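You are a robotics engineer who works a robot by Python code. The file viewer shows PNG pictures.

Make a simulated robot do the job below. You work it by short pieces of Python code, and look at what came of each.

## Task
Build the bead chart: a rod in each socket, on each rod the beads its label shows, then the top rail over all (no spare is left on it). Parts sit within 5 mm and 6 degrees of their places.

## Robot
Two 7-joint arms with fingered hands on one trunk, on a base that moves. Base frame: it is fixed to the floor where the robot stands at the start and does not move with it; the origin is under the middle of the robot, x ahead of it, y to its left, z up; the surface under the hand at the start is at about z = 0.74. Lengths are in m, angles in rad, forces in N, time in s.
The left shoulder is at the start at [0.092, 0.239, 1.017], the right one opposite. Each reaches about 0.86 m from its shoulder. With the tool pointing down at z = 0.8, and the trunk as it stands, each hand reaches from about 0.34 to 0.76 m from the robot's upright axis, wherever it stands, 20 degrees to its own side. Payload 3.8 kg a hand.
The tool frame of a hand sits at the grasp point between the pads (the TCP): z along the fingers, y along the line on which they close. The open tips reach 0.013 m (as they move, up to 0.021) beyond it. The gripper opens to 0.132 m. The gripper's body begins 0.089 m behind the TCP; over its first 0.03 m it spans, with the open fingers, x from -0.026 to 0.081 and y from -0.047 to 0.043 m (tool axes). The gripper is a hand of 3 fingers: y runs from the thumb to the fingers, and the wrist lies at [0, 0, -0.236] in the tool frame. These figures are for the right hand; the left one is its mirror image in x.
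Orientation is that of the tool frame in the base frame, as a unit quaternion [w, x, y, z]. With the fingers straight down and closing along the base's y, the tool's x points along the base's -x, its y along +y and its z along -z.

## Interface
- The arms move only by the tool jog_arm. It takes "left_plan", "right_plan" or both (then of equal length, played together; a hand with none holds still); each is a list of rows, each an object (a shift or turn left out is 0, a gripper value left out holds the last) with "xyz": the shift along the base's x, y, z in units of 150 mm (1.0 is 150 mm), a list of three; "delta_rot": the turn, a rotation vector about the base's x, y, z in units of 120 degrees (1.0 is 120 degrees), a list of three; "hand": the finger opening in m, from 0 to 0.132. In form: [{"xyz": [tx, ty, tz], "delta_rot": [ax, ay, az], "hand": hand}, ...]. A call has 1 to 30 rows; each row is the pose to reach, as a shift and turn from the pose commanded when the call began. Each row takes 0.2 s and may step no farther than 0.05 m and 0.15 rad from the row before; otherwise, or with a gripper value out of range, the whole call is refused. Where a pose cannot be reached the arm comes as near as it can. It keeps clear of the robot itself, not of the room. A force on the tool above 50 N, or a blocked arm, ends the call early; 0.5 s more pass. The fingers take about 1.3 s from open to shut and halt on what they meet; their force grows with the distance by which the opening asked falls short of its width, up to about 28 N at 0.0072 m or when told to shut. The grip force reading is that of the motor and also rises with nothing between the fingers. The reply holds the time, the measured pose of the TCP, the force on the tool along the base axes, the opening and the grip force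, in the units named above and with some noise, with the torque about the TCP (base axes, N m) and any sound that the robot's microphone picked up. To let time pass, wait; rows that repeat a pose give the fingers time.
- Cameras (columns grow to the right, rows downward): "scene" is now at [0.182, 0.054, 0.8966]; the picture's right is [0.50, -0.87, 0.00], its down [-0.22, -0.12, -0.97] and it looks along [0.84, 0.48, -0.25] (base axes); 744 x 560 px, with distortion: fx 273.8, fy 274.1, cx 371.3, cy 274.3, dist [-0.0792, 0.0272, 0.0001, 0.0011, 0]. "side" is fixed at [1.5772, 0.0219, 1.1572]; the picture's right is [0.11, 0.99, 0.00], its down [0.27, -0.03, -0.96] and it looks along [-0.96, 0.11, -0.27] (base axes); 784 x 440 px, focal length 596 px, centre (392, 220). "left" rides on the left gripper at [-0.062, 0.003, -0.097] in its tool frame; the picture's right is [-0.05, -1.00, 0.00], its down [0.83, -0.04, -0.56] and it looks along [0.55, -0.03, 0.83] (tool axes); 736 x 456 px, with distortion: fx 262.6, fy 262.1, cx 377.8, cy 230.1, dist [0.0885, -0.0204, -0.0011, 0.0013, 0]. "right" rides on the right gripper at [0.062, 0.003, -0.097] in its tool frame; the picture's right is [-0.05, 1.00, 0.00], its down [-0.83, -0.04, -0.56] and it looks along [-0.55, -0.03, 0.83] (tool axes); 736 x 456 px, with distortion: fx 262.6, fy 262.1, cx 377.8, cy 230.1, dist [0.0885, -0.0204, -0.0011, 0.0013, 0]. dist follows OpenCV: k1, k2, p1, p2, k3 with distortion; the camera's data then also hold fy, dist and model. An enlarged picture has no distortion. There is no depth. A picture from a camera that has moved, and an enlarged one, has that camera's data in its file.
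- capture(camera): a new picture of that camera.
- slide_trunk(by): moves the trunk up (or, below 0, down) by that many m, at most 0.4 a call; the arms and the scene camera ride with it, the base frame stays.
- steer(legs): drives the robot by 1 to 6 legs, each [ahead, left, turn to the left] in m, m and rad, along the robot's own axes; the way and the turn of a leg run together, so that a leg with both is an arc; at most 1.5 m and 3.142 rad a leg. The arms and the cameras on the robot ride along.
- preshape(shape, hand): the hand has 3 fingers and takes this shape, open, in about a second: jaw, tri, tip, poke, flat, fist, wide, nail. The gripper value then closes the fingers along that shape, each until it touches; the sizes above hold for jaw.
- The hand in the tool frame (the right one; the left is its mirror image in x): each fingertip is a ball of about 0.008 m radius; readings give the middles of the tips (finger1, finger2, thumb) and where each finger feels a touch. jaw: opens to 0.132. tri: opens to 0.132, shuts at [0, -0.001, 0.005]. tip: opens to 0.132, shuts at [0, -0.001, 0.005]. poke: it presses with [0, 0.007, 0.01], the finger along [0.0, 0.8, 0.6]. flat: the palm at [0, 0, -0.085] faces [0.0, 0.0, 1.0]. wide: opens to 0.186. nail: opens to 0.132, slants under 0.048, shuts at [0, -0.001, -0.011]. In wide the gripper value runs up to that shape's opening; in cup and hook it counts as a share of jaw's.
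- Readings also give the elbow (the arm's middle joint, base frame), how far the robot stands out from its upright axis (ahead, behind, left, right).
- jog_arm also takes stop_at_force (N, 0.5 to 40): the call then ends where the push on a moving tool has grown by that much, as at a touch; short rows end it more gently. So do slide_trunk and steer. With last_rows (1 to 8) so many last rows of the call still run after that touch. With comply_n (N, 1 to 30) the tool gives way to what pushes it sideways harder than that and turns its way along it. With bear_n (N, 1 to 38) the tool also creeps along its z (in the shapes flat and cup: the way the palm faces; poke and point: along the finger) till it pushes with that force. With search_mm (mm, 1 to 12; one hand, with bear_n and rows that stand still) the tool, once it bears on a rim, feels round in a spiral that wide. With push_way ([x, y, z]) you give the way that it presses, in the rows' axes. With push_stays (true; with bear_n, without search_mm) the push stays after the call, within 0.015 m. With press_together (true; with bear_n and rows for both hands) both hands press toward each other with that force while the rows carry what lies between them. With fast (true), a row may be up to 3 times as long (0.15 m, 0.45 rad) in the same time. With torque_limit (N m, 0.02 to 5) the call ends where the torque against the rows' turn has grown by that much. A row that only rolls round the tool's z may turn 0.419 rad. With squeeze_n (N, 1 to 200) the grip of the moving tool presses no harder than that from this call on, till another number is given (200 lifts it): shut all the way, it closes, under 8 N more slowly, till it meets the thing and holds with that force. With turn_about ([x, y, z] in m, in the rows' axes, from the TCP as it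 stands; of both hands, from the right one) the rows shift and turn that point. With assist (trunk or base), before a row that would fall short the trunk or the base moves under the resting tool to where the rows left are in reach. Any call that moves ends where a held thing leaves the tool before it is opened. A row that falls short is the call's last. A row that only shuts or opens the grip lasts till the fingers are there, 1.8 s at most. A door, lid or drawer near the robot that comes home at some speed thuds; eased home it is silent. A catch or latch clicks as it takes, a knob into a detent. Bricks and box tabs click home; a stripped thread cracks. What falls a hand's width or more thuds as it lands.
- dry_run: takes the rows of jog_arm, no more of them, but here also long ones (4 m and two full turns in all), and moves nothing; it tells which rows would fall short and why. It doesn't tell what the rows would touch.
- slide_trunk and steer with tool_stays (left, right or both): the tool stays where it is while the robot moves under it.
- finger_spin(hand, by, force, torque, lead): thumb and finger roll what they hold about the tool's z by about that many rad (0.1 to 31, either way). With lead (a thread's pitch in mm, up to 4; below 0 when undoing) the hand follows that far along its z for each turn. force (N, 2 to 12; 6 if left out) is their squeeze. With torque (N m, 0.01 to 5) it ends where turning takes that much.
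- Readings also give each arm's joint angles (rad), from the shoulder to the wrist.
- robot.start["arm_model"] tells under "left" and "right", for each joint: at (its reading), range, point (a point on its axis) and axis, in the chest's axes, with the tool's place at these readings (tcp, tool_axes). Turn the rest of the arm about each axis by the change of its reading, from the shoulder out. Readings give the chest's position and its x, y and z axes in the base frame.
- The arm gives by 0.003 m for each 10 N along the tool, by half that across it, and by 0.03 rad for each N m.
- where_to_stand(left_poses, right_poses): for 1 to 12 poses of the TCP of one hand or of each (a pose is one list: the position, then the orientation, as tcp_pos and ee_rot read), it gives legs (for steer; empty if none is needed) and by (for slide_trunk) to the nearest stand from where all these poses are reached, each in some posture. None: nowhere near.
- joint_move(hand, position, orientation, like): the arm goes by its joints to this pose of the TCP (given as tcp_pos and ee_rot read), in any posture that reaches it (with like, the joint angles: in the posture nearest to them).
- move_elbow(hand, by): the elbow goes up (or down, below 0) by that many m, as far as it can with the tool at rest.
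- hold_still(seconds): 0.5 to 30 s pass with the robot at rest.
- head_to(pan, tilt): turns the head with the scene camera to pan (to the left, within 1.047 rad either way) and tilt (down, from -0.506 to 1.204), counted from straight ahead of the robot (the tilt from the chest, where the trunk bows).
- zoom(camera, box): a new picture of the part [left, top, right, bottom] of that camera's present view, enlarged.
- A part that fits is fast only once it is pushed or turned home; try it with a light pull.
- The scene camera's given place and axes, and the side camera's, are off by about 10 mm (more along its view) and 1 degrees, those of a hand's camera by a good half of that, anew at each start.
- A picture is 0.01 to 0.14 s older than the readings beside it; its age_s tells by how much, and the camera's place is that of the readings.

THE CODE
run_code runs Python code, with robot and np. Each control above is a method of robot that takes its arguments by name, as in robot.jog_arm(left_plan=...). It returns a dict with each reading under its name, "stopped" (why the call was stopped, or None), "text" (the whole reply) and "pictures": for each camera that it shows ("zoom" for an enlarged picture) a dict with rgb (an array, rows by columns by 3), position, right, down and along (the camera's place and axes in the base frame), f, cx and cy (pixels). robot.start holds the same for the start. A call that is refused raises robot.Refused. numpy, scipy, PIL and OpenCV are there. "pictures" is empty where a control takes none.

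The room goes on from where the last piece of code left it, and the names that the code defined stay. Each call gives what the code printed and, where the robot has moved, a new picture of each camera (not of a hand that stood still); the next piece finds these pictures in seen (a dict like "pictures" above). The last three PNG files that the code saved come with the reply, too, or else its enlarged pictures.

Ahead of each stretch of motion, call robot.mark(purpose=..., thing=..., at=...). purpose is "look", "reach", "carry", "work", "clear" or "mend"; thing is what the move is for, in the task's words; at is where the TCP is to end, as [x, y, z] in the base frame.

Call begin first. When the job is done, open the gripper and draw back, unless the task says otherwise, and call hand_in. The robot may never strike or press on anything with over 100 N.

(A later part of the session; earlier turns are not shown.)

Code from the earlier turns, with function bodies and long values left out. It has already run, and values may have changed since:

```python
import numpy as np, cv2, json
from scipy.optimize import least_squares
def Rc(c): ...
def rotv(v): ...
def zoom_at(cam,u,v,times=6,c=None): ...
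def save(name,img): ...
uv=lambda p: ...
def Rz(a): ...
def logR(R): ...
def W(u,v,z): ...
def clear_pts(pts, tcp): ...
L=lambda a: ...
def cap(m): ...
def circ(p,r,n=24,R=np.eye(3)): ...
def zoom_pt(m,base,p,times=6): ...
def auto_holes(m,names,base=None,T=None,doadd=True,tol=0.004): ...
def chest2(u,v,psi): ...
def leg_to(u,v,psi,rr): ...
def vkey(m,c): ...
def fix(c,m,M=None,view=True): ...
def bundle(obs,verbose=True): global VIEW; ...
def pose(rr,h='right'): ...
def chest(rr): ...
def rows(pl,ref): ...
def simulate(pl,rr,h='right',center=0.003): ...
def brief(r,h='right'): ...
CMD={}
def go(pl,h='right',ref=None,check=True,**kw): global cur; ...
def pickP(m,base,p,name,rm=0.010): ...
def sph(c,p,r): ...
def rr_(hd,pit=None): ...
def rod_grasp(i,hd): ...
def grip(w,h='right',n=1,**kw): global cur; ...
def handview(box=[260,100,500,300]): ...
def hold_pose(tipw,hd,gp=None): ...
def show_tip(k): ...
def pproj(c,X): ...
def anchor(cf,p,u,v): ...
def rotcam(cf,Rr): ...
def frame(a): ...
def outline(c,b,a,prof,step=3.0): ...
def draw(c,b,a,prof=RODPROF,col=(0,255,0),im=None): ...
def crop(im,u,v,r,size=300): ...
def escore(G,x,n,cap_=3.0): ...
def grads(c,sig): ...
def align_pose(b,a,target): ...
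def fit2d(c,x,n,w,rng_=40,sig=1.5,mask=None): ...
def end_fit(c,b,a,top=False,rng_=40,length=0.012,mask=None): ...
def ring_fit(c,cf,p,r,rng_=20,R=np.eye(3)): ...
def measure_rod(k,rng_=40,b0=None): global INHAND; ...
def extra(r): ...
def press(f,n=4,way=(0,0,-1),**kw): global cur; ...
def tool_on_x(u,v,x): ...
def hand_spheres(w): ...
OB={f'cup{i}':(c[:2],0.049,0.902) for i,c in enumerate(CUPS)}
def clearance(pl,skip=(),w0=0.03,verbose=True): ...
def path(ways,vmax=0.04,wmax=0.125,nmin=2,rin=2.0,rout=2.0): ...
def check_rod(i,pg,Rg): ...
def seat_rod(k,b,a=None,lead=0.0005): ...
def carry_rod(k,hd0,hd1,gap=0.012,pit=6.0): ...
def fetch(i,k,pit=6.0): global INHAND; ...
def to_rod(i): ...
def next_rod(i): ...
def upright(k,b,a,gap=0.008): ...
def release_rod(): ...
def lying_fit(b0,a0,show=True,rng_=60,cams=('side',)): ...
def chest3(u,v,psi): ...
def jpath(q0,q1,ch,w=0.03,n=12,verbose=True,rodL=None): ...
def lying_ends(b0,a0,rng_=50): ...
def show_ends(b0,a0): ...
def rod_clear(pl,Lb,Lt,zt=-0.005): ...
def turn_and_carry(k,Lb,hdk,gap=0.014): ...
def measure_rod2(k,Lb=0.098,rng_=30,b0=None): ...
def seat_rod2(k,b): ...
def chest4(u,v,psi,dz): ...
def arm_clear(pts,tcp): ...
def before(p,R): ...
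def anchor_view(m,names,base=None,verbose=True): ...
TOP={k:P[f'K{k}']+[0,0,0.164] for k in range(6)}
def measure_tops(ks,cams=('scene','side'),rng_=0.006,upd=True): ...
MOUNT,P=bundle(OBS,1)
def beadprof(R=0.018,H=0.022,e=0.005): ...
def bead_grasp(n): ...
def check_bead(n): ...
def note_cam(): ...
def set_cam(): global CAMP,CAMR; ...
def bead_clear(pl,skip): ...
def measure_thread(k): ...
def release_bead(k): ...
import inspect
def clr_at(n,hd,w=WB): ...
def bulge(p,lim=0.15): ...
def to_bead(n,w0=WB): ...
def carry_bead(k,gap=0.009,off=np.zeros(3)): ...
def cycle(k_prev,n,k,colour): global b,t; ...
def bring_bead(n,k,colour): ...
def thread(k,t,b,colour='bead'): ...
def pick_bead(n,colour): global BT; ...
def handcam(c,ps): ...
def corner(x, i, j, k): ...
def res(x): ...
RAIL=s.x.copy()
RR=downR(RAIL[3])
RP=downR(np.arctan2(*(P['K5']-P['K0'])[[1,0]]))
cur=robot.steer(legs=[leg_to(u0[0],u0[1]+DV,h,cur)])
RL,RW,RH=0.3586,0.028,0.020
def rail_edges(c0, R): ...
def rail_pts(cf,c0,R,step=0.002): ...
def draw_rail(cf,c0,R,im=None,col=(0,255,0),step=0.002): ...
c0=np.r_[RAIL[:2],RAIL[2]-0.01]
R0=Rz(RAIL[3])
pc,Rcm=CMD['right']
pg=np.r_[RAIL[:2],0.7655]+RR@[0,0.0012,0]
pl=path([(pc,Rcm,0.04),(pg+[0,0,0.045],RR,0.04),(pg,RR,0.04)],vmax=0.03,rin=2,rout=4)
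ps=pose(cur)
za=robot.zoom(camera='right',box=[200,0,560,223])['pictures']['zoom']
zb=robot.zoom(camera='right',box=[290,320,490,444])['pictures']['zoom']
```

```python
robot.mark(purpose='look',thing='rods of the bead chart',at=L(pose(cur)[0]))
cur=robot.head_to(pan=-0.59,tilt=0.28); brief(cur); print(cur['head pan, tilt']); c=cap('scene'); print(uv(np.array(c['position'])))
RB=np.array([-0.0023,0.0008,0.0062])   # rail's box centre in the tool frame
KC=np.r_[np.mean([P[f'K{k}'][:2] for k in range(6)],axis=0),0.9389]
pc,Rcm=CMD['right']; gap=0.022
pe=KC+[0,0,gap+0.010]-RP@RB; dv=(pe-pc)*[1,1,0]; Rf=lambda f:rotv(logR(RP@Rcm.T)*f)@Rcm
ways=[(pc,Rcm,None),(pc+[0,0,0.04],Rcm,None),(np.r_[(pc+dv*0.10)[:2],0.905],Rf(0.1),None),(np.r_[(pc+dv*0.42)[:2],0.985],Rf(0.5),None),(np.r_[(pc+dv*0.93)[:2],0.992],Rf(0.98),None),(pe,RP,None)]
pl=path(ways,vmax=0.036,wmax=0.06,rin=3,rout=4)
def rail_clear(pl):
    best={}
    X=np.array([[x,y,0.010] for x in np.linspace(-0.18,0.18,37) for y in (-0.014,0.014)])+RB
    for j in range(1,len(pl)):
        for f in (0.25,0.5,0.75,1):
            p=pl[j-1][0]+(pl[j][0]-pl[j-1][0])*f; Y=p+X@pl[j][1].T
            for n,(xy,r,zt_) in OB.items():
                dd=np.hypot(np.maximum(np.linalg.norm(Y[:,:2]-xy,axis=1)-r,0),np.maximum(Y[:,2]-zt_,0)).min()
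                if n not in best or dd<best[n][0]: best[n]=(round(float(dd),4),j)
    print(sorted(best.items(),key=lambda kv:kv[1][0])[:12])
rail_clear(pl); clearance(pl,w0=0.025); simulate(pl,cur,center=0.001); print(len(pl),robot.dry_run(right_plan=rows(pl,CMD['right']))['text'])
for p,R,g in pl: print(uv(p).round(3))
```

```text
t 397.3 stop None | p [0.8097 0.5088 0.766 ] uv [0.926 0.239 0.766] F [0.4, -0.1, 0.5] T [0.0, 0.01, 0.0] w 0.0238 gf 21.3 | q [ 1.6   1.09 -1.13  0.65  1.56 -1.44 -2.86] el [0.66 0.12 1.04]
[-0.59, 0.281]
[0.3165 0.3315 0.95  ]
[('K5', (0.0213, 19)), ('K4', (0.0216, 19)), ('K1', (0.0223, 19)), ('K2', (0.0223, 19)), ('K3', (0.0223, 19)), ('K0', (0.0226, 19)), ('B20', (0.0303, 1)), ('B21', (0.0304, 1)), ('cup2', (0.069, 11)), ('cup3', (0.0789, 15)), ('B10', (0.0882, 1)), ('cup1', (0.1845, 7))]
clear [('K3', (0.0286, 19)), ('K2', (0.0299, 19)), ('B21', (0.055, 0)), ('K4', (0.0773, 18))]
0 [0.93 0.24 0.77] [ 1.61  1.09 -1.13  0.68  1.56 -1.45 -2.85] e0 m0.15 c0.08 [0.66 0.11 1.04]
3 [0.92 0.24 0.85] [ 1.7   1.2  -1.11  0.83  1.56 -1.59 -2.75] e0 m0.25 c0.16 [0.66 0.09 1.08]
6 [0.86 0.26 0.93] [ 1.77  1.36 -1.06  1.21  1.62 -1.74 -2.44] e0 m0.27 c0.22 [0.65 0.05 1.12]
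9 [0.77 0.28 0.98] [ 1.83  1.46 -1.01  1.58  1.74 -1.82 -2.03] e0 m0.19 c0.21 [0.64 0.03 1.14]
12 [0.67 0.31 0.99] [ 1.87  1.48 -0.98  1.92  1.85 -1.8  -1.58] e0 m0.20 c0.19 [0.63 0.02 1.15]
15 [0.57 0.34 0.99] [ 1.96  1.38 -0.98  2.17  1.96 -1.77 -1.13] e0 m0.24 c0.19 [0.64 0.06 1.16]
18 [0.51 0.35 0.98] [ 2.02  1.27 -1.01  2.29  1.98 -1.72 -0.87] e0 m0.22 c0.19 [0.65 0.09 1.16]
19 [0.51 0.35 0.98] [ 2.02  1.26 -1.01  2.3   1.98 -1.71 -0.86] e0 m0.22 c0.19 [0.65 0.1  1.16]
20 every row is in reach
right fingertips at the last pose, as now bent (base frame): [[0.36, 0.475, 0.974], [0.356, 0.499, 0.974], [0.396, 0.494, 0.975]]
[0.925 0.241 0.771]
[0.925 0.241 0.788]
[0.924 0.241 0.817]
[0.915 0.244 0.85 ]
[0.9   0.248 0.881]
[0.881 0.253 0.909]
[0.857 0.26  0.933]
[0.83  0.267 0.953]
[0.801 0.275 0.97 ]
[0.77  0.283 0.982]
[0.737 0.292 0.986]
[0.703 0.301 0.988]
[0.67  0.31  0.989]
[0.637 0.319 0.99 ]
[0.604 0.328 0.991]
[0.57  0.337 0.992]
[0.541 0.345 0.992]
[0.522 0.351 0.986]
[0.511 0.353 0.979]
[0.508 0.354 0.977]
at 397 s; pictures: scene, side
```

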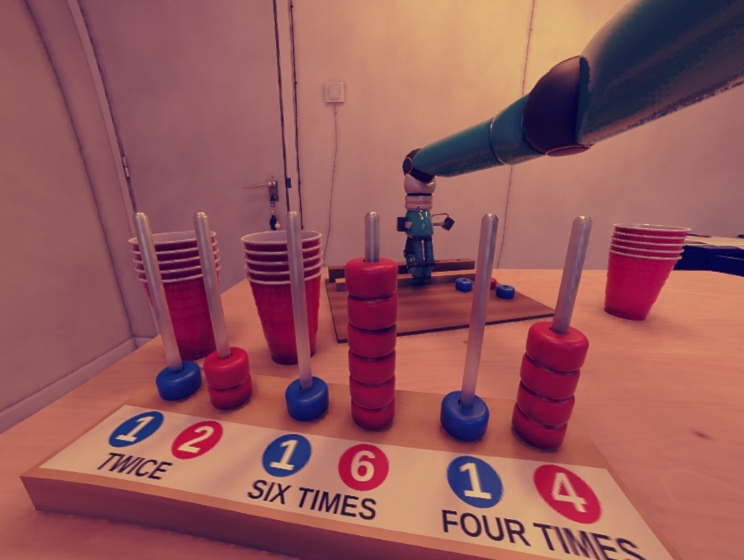

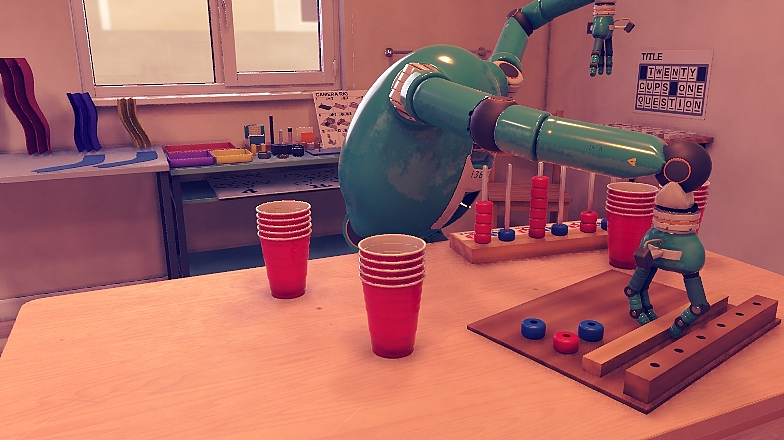

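```python
gap=0.035; pe=KC+[0,0,gap+0.010]-RP@RB; dv=(pe-pc)*[1,1,0]
ways=[(pc,Rcm,None),(pc+[0,0,0.04],Rcm,None),(np.r_[(pc+dv*0.10)[:2],0.905],Rf(0.1),None),(np.r_[(pc+dv*0.42)[:2],0.982],Rf(0.5),None),(np.r_[(pc+dv*0.9)[:2],0.993],Rf(0.95),None),(pe,RP,None)]
pl=path(ways,vmax=0.036,wmax=0.06,rin=3,rout=4); rail_clear(pl)
robot.mark(purpose='carry',thing='top rail',at=L(KC+[0,0,0.004]-RP@RB)); go(pl); extra(cur); print(cur['right_fingertips'])
base=cap('scene')
ims=[zoom_pt('scene',base,TOP[k]+[0,0,0.025],3.2)[0]['rgb'] for k in (0,2,4)]
pt,Rt=pose(cur)
save('a',np.hstack([cv2.resize(i,(620,467)) for i in ims]))
```

```text
[('B20', (0.0303, 1)), ('B21', (0.0304, 1)), ('K5', (0.0342, 19)), ('K4', (0.0343, 19)), ('K1', (0.0345, 19)), ('K2', (0.0345, 18)), ('K3', (0.0345, 18)), ('K0', (0.0346, 18)), ('cup2', (0.0671, 11)), ('cup3', (0.0797, 15)), ('B10', (0.0882, 1)), ('cup1', (0.184, 8))]
t 401.7 stop None | p [0.3779 0.4881 0.991 ] uv [0.508 0.35  0.991] F [-0.5, 0.5, -1.8] T [0.01, 0.01, 0.0] w 0.0237 gf 21.8 | q [ 2.06  1.28 -1.02  2.28  2.02 -1.72 -0.88] el [0.64 0.09 1.17]
    ['right_touch: [[0.0118, 0.014, 0.0046], [-0.0111, 0.0136, 0.0049], [-0.0005, -0.0139, 0.0039]]']
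[[0.0128, 0.0185, 0.0047], [-0.0131, 0.0191, 0.005], [0.0, -0.0196, 0.004]]
at 402 s; pictures: scene, right, side, a.png
```

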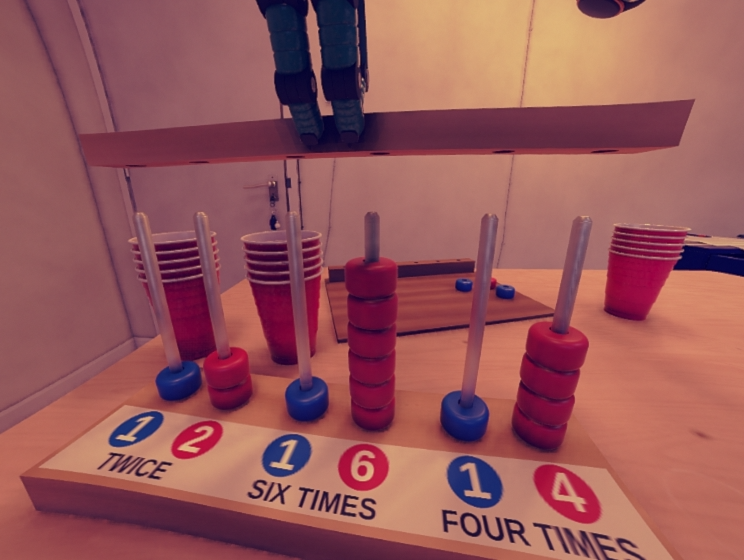

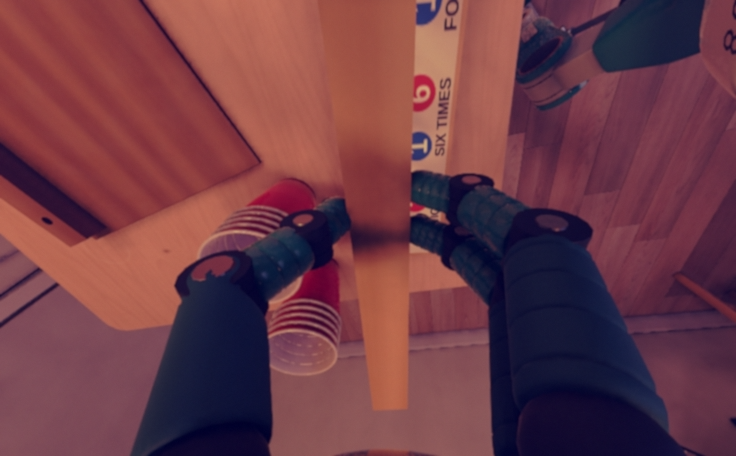

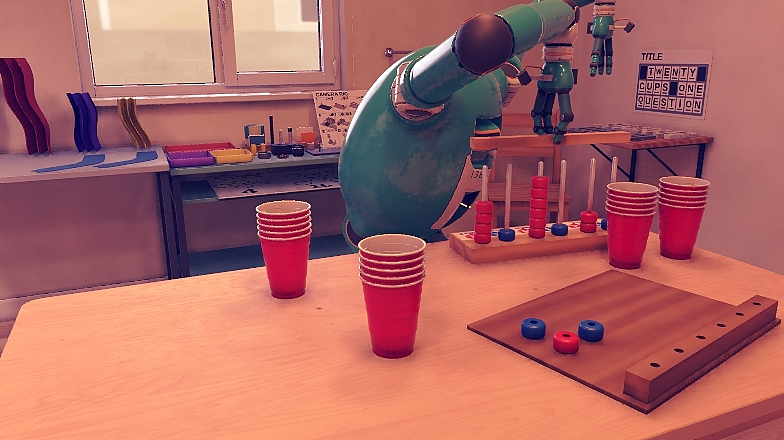

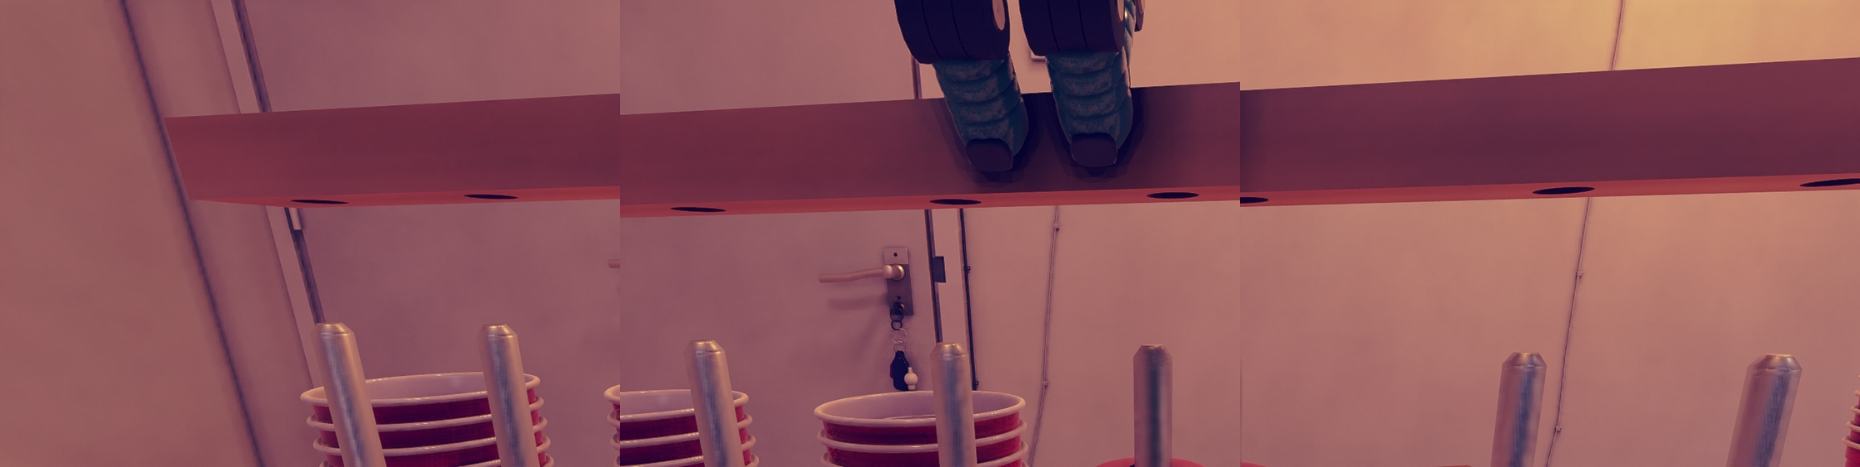

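```python
from scipy.ndimage import map_coordinates
AX=(P['K5']-P['K0']); AX/=np.linalg.norm(AX); NX=np.cross([0,0,1],AX)
HS=np.array([(P[f'K{k}']-KC)@AX for k in range(6)]); RT=np.c_[AX,NX,[0,0,1]]
FL=np.diag([1,-1,-1])
def adj(cf,x):
    R=Rc(cf); o=dict(cf); o['position']=cf['position']+R@x[:3]; o['right'],o['down'],o['along']=(R@rotv(x[3:])).T; return o
def edge_obs(cf,lab,c0,R,rng_,step,skip=None):
    out=[]
    for x,tdir,sil in rail_pts(cf,c0,R,step):
        if skip is not None and skip(x): continue
        X=c0+R@x; p=pproj(cf,X)[0]; q=pproj(cf,X+R@tdir*0.001)[0]; t_=(q-p)/np.linalg.norm(q-p); n=np.array([-t_[1],t_[0]])
        s=np.arange(-rng_,rng_+0.01,0.5); prof=0
        for o in (-2,0,2):
            pts=p+t_*o+s[:,None]*n; prof=prof+np.stack([map_coordinates(lab[:,:,i],[pts[:,1],pts[:,0]],order=1,mode='nearest') for i in range(3)],1)/3
        g=np.linalg.norm(prof[2:]-prof[:-2],axis=1); gw=g*np.exp(-0.5*(s[1:-1]/(rng_*0.7))**2); i=int(np.argmax(gw))
        while 0<i<len(g)-1 and max(g[i-1],g[i+1])>g[i]: i=i-1 if g[i-1]>g[i+1] else i+1
        if i in (0,len(g)-1) or g[i]<0.7: continue
        dl=0.5*(g[i-1]-g[i+1])/(g[i-1]-2*g[i]+g[i+1]-1e-9); out.append((x,p+n*(s[1:-1][i]+0.5*dl),n,sil))
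    return out
def measure_rail(prior=None,holes=True,tops=True,rng0=0.004,xs0=None):
    global XS,XD
    pt,Rt=pose(cur); cP,RPr=(pt+Rt@RB,Rt@RBR@FL) if prior is None else prior
    bs={m:cap(m) for m in ('scene','side')}; Vw=[]
    def Z(m,p,times):
        c=zoom_pt(m,bs[m],p,times)[0]; cf=fix(c,m,view=False)
        lab=cv2.GaussianBlur(cv2.cvtColor(np.ascontiguousarray(c['rgb']).astype(np.float32)/255,cv2.COLOR_RGB2Lab),(0,0),1.0); Vw.append((m,cf,lab)); return len(Vw)-1
    zm=(cP[2]+0.925)/2
    idx={('scene',k):Z('scene',np.r_[TOP[k][:2]+(AX[:2]*0.012*np.sign(k-2.5) if k in (0,5) else 0),zm],4.6 if k>3 else 5.5) for k in range(6)}
    for ks in ((0,1,2),(3,4,5)):
        i=Z('side',np.r_[np.mean([TOP[k][:2] for k in ks],0),zm],6)
        for k in ks: idx[('side',k)]=i
    x=np.zeros(18); x[6:12]=XS; x[12:18]=XD
    cam=lambda x,i:adj(Vw[i][1],x[6:12] if Vw[i][0]=='scene' else x[12:18])
    rp=lambda x:(cP+x[:3],rotv(x[3:6])@RPr)
    sc_=lambda cf,X:cf['f']/((X-cf['position'])@cf['along'])
    OT=[]
    if tops:
        for (m,k),i in idx.items():
            cf=cam(x,i); s_=sc_(cf,TOP[k]); p_,sc=end_fit(cf,TOP[k]-[0,0,0.19],np.array([0,0,1.]),top=True,rng_=int(0.004*s_/2)*2+2,length=0.014); OT.append((i,k,p_,s_,sc))
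    OH=[];OE=[]
    def res(x,parts=False):
        cams=[cam(x,i) for i in range(len(Vw))]; c0,R=rp(x)
        rt=np.concatenate([(pproj(cams[i],TOP[k])[0]-p_)/s_/0.0003 for i,k,p_,s_,_ in OT]) if OT else np.zeros(0)
        rh=np.concatenate([(pproj(cams[i],c0+R@[HS[k],0,-0.01])[0]-p_)/s_/0.0002 for i,k,p_,s_ in OH]) if OH else np.zeros(0)
        re=np.concatenate([((pproj(cams[i],c0+Xs@R.T)-ps_)*ns).sum(1)/s_*w for i,Xs,ps_,ns,s_,w in OE]) if OE else np.zeros(0)
        pr=np.r_[x[:3]/0.004,x[3:6]/0.03,(x[6:9]-XS[:3])/SP[0],(x[9:12]-XS[3:])/SP[1],(x[12:15]-XD[:3])/0.0003,(x[15:18]-XD[3:])/SP[2]]
        return (rt,rh,re) if parts else np.r_[rt,rh,re,pr]
    if OT: x=least_squares(res,x,x_scale=0.001,loss='soft_l1').x
    for rg in (rng0,rng0*0.6,0.0012,0.0009):
        c0,R=rp(x); OE=[];OH=[]
        for i,(m,_,lab) in enumerate(Vw):
            cf=cam(x,i); s_=sc_(cf,c0+R@[HS[min(i,5)],0,0] if m=='scene' else c0)
            e=edge_obs(cf,lab,c0,R,max(rg*s_,3),0.003 if m=='scene' else 0.004,skip=lambda p:abs(p[0])<0.035)
            if e: OE.append((i,np.array([o[0] for o in e]),np.array([o[1] for o in e]),np.array([o[2] for o in e]),s_,np.array([1/0.0005 if (o[3] or m=='side') else 1/0.0012 for o in e])))
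            if holes and m=='scene':
                Xh=c0+R@[HS[i],0,-0.01]; u,v=pproj(cf,Xh)[0]; s_=sc_(cf,Xh); l,r_,t_,b_=int(u-0.013*s_),int(u+0.013*s_),int(v-0.004*s_),int(v+0.004*s_)
                if l>0 and t_>0:
                    Lh=lab[t_:b_,l:r_,0]; th_=Lh.min()+0.4*(np.median(Lh)-Lh.min()); ys,xs=np.nonzero(Lh<th_)
                    if len(xs)>10 and np.median(Lh)-Lh.min()>8: OH.append((i,i,np.array([l+xs.mean(),t_+ys.mean()]),s_))
        x=least_squares(res,x,x_scale=0.001,loss='cauchy').x
    c0,R=rp(x); rt,rh,re=res(x,True)
    print('tops res',rt.round(1),'\nholes res',rh.round(1),'edges',len(re),'med',np.median(np.abs(re)).round(2),'\nviews',(x[6:]*1000).round(1))
    rel=RT.T@(c0-[0,0,0.01]-KC); ang=np.degrees(logR(RT.T@R))
    print('rail underside rel. to tops (along,across,up) mm',(rel*1000).round(1),'roll,pitch,yaw deg',ang.round(2))
    print('hole-top mm',[(RT.T@(c0+R@[HS[k],0,-0.01]-TOP[k])*1000).round(1).tolist() for k in (0,2,3,5)])
    print('in tool',(Rt.T@(c0-pt)*1000).round(1),np.degrees(logR(Rt.T@R@FL)).round(2))
    ims=[]
    for i in (0,5,6,7):
        cf=cam(x,i); im=draw_rail(cf,c0,R,step=0.003)
        for k in range(6):
            if idx[(Vw[i][0],k)]==i: im=draw(cf,TOP[k]-[0,0,0.19],np.array([0,0,1.]),im=im,col=(255,255,0))
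            if Vw[i][0]=='scene' and holes:
                for p_ in pproj(cf,circ(c0+R@[HS[k],0,-0.01],0.0057,24,R)): cv2.circle(im,(int(p_[0]*16),int(p_[1]*16)),10,(0,255,255),-1,cv2.LINE_AA,4)
        ims.append(cv2.resize(im,(744,int(im.shape[0]*744/im.shape[1]))))
    save('m',np.vstack([np.hstack(ims[:2]),np.hstack(ims[2:])]))
    return c0,R,x
RBR=np.eye(3); XS=np.zeros(6); XD=np.zeros(6); SP=[0.0015,0.004,0.001]
import time; t0_=time.time(); c1,R1,x1=measure_rail(); print(time.time()-t0_)
```

```text
tops res [-0.2  0.6 -0.   0.1 -1.7 -0.4  3.6 -0.5 -0.1 -0.1 -1.8 -0.6 -0.5  1.   0.4 -0.2  0.4 -0.4 -0.5  0.5 -0.2 -5.8 -0.5  0.5] 
holes res [  0.2  -0.7  -1.2   0.1 -19.1   5.4   9.8   3.1  -0.    0.1   1.6   0.1] edges 579 med 0.03 
views [-1.4  0.  -1.4 -1.8  3.4  2.   0.1 -0.   0.1  0.3 -0.   0.2]
rail underside rel. to tops (along,across,up) mm [ 3.6  0.2 35.1] roll,pitch,yaw deg [ 0.86 -0.35 -0.63]
hole-top mm [[3.5, 2.2, 34.2], [3.5, 0.5, 35.0], [3.9, 0.1, 35.2], [3.9, -1.3, 36.2]]
in tool [-2.8  1.9  7. ] [1.02 0.36 0.63]
16.23955249786377
at 402 s; pictures: m.png
```

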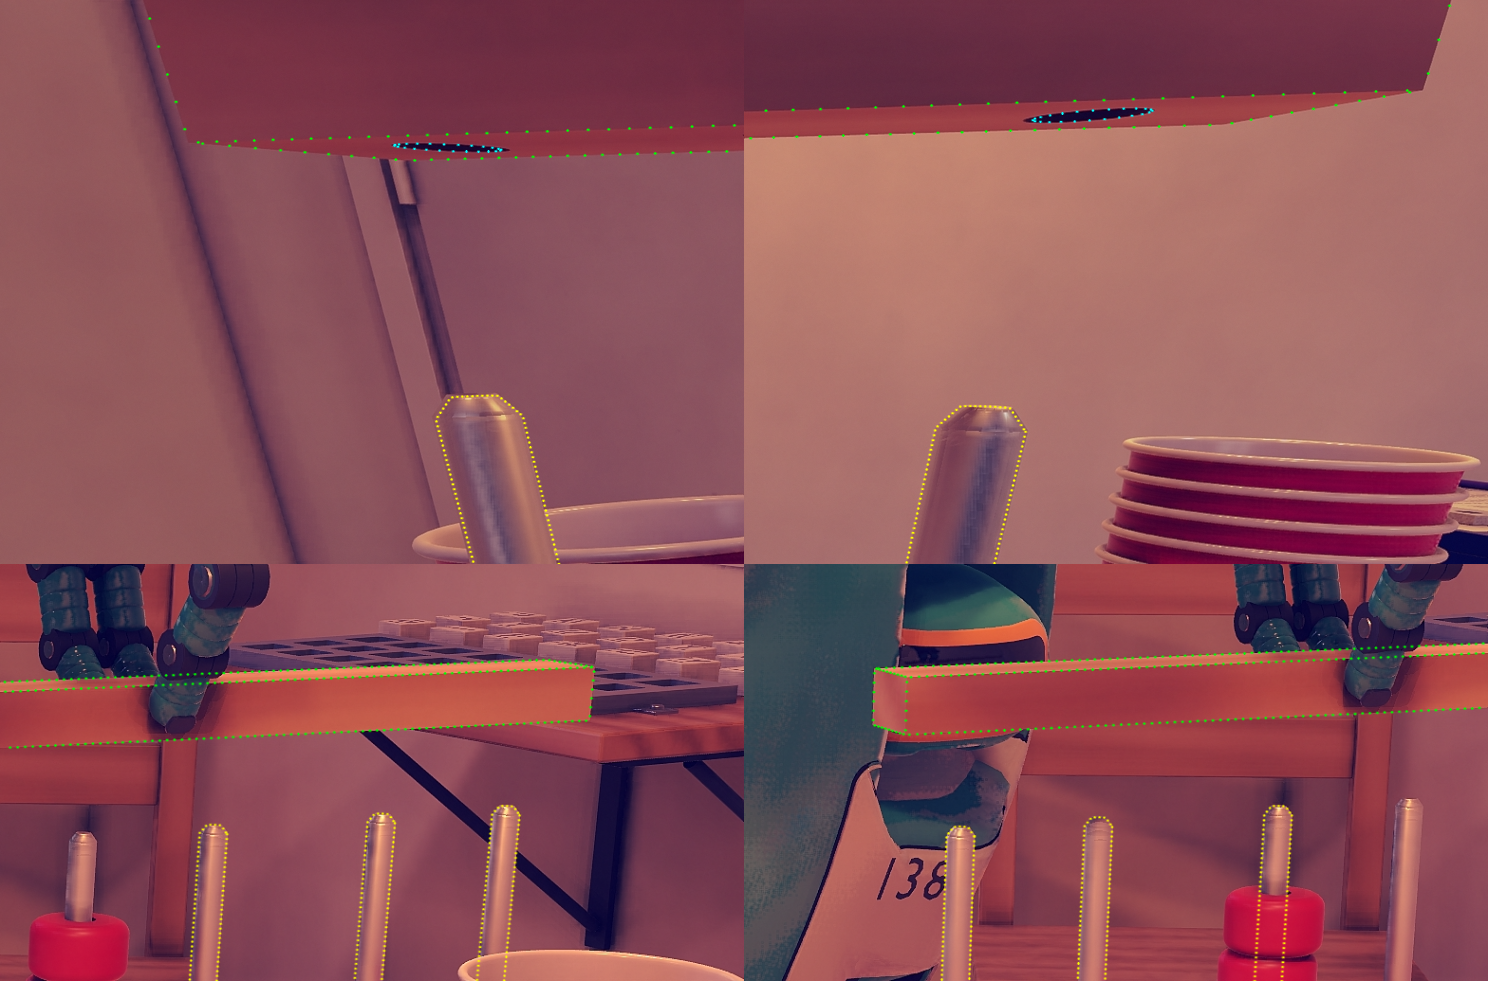

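```python
XS=x1[6:12].copy(); XD=x1[12:18].copy()
pt,Rt=pose(cur); RB=Rt.T@(c1-pt); RBR=Rt.T@R1@FL
def rail_move(c1,R1,gap,kp=1.0,kr=1.0):
    pc,Rcm=CMD['right']; dR=rotv(logR(RT@R1.T)*kr); ct=np.r_[c1[:2]+(KC[:2]-c1[:2])*kp,KC[2]+gap+0.01]
    return ct+dR@(pose(cur)[0]-c1)+(pc-pose(cur)[0]), dR@Rcm
pn,Rn=rail_move(c1,R1,0.006,kp=0.85,kr=0.9); pc,Rcm=CMD['right']
pl=path([(pc,Rcm,None),(np.r_[(pc+(pn-pc)*0.8)[:2],(pc[2]+pn[2])/2],rotv(logR(Rn@Rcm.T)*0.8)@Rcm,None),(pn,Rn,None)],vmax=0.012,rin=1.5,rout=2.5)
print(len(pl)); go(pl); extra(cur)
c1,R1,x1=measure_rail(holes=False,rng0=0.003)
```

```text
5
t 403.0 stop None | p [0.3762 0.4921 0.9613] uv [0.508 0.354 0.961] F [-0.1, -0.6, -1.9] T [0.01, -0.05, -0.05] w 0.0236 gf 21.5 | q [ 2.    1.27 -1.04  2.31  1.94 -1.67 -0.88] el [0.65 0.09 1.16]
    ['right_touch: [[0.0127, 0.0141, 0.0051], [-0.0105, 0.0144, 0.0051], [-0.0001, -0.0143, 0.004]]']
tops res [-4.   0.7 -0.4  0.4  3.2 -0.3  2.7 -1.  -0.1 -0.5 -1.1 -0.4  0.1 -5.9  0.1  0.5  0.3  0.4 -0.5 -9.4  0.   0.  -0.8  6.6] 
holes res [] edges 577 med 0.09 
views [-1.3  0.  -0.5 -1.2  4.5  2.   0.1 -0.1  0.1  0.4 -0.1  0.8]
rail underside rel. to tops (along,across,up) mm [-0.4 -0.2  6.1] roll,pitch,yaw deg [-0.16  0.32 -0.05]
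hole-top mm [[-0.6, 0.0, 7.0], [-0.6, -0.4, 6.3], [-0.2, -0.3, 5.8], [-0.2, -0.3, 5.4]]
in tool [-2.5  1.4  6.3] [ 0.55 -0.01  0.62]
at 403 s; pictures: scene, right, side, m.png
```

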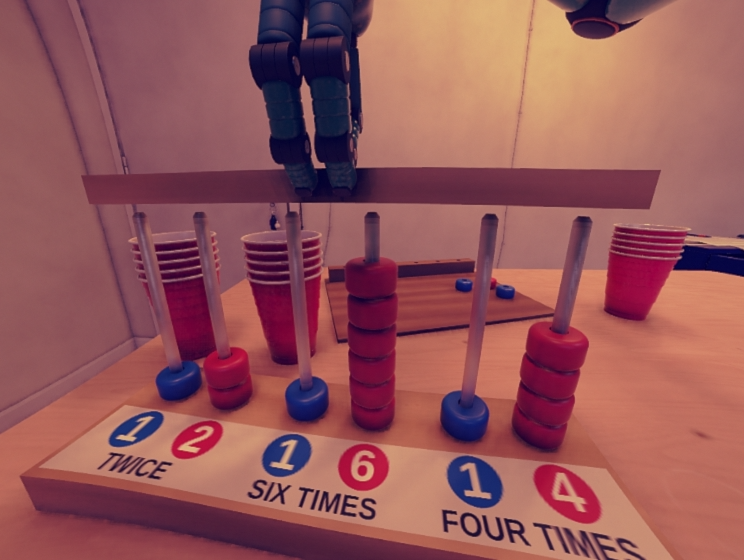

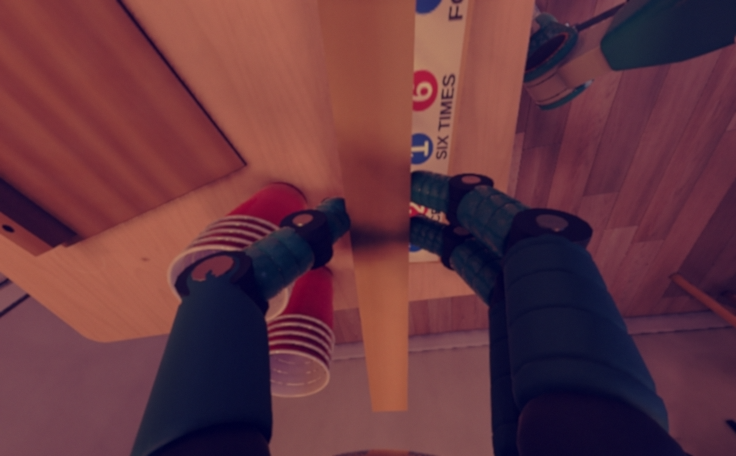

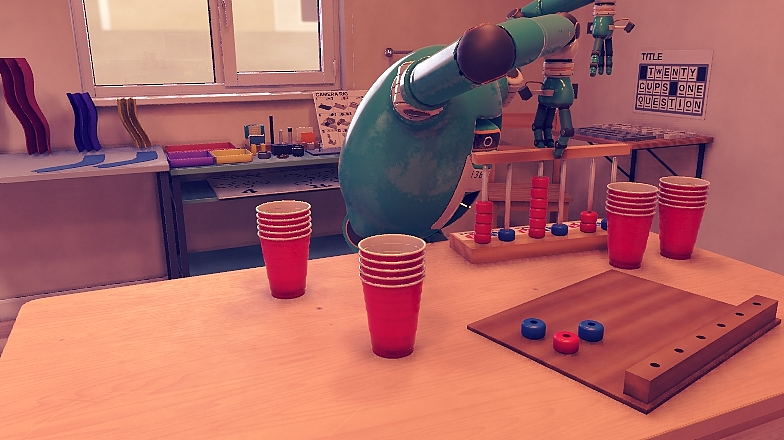

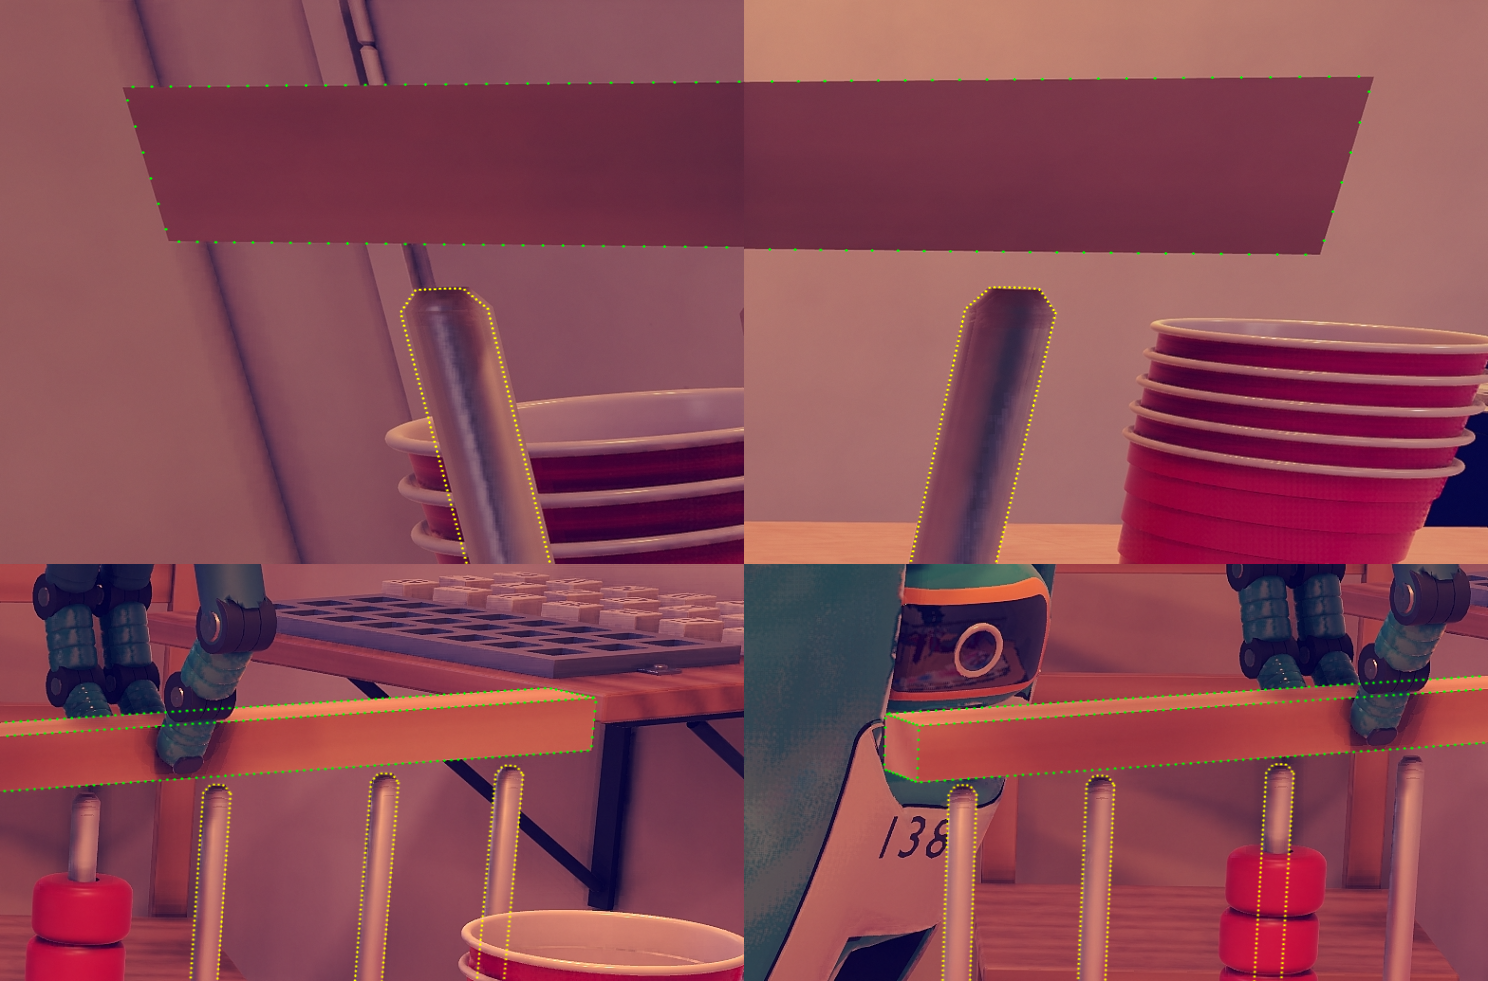

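```python
pn,Rn=rail_move(c1,R1,0.006,kp=0.5,kr=0.5); pc,Rcm=CMD['right']; z0=cur['right_tcp_pos'][2]
pl=[(np.r_[pn[:2],pc[2]-dz],Rn,None) for dz in (0.003,0.006,0.009,0.012,0.0145,0.017,0.019,0.021,0.023,0.025,0.027)]
go(pl,stop_at_force=4); extra(cur); print('sank',z0-cur['right_tcp_pos'][2])
SP=[0.0003,0.0008,0.0005]
c1,R1,x1=measure_rail(holes=False,tops=False,rng0=0.003)
```

```text
t 405.3 stop stopped in row 9 (right hand): the force on the tool changed by as much as was asked; the commanded pose now lies on the row's line, as far along as the tool got | p [0.376  0.4938 0.9457] uv [0.508 0.356 0.946] F [-0.6, 0.0, -1.1] T [-0.03, 0.0, 0.0] w 0.0237 gf 22.6 | q [ 1.96  1.26 -1.06  2.33  1.89 -1.64 -0.87] el [0.65 0.09 1.15]
    ['right_touch: [[0.0119, 0.0142, 0.005], [-0.0104, 0.0138, 0.0055], [0.0001, -0.0134, 0.0046]]', "stopped in row 9 (right hand): the force on the tool changed by as much as was asked; the commanded pose now lies on the row's line, as far along as the tool got"]
sank 0.015600000000000058
tops res [] 
holes res [] edges 581 med 0.11 
views [-1.3  0.1 -1.4 -1.8  3.7  2.7  0.1 -0.1  0.1  0.3 -0.1  0.2]
rail underside rel. to tops (along,across,up) mm [ -1.3  -0.2 -11.7] roll,pitch,yaw deg [-0.3   0.09 -0.14]
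hole-top mm [[-1.5, 0.2, -11.5], [-1.5, -0.4, -11.7], [-1.1, -0.3, -11.9], [-1.1, -0.6, -11.8]]
in tool [-1.8  1.4  8.5] [0.4  0.22 0.72]
at 405 s; pictures: scene, right, side, m.png
```

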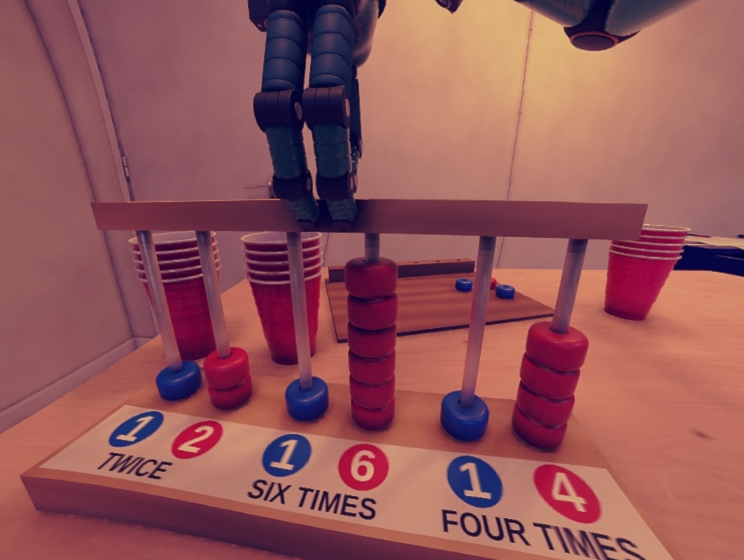

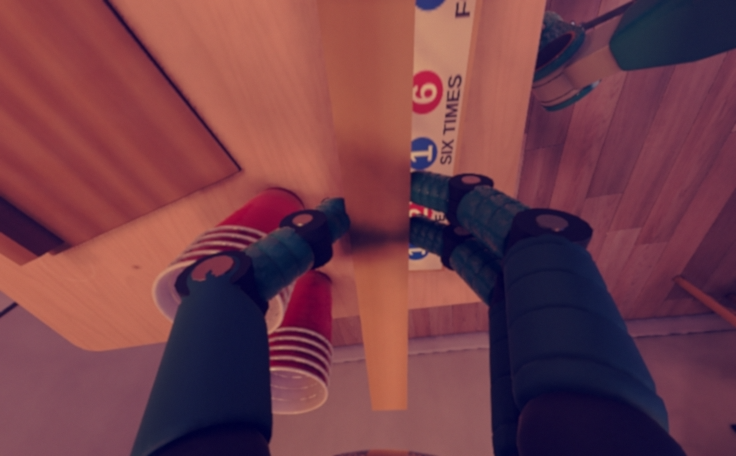

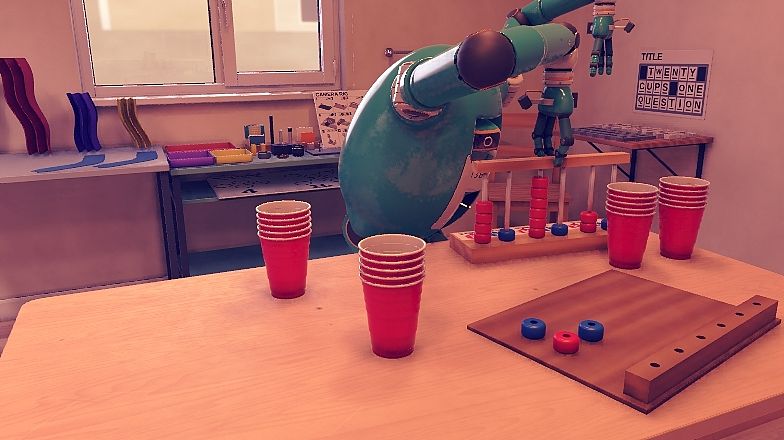

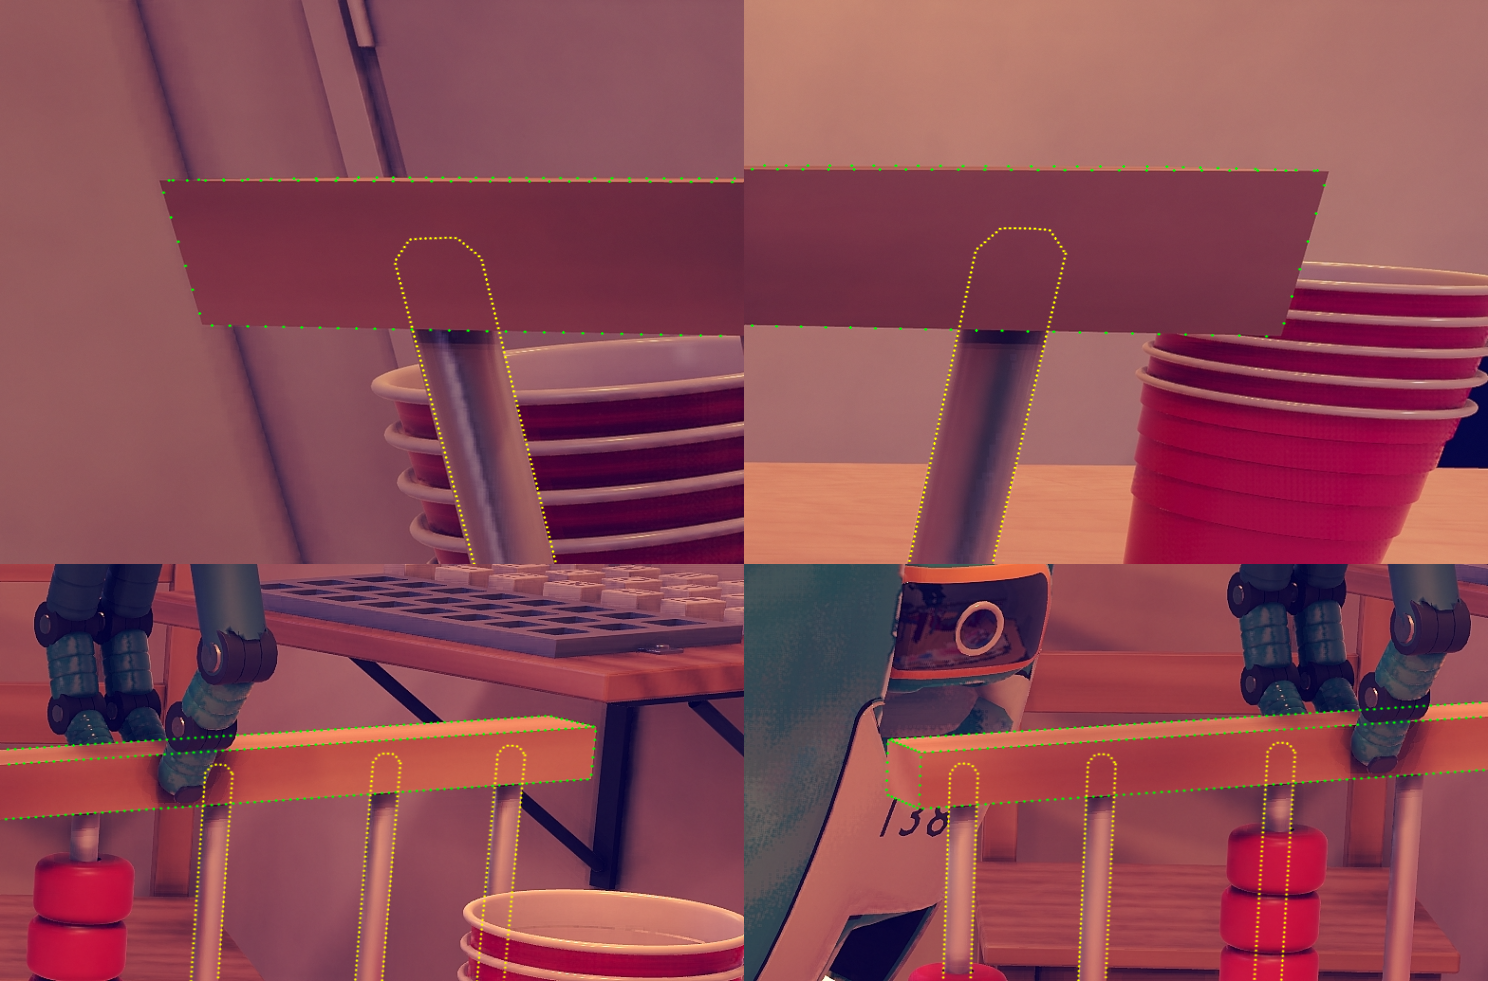

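```python
robot.mark(purpose='work',thing='top rail',at=L(pose(cur)[0]-[0,0,0.002]))
press(12,n=5); print(cur['right_fingertips'])
c1,R1,x1=measure_rail(holes=False,tops=False,rng0=0.003)
```

```text
t 406.5 stop None | p [0.3739 0.4939 0.9445] uv [0.506 0.357 0.944] F [-0.6, -0.9, 9.8] T [-0.02, 0.02, 0.0] w 0.0239 gf 21.9 | q [ 1.95  1.26 -1.06  2.33  1.89 -1.64 -0.87] el [0.65 0.09 1.15]
    ['right_mean force: [0.1, -0.34, 7.91]', 'right_touch: [[0.0127, 0.014, 0.004], [-0.011, 0.0131, 0.0041], [-0.0002, -0.0149, 0.0033]]']
[[0.0114, 0.0187, 0.0041], [-0.0119, 0.0184, 0.0047], [0.0, -0.0196, 0.004]]
tops res [] 
holes res [] edges 739 med 0.1 
views [-1.4  0.1 -1.4 14.8  5.8  1.4  0.  -0.   0.1  2.4 -0.2 -0. ]
rail underside rel. to tops (along,across,up) mm [-1.   0.2 -9. ] roll,pitch,yaw deg [-0.54  0.14 -0.1 ]
hole-top mm [[-1.3, 0.5, -8.7], [-1.3, -0.1, -9.0], [-0.9, 0.0, -9.2], [-0.8, -0.1, -9.3]]
in tool [-1.  -0.9  4.6] [0.06 0.4  0.75]
at 406 s; pictures: scene, side, m.png
```

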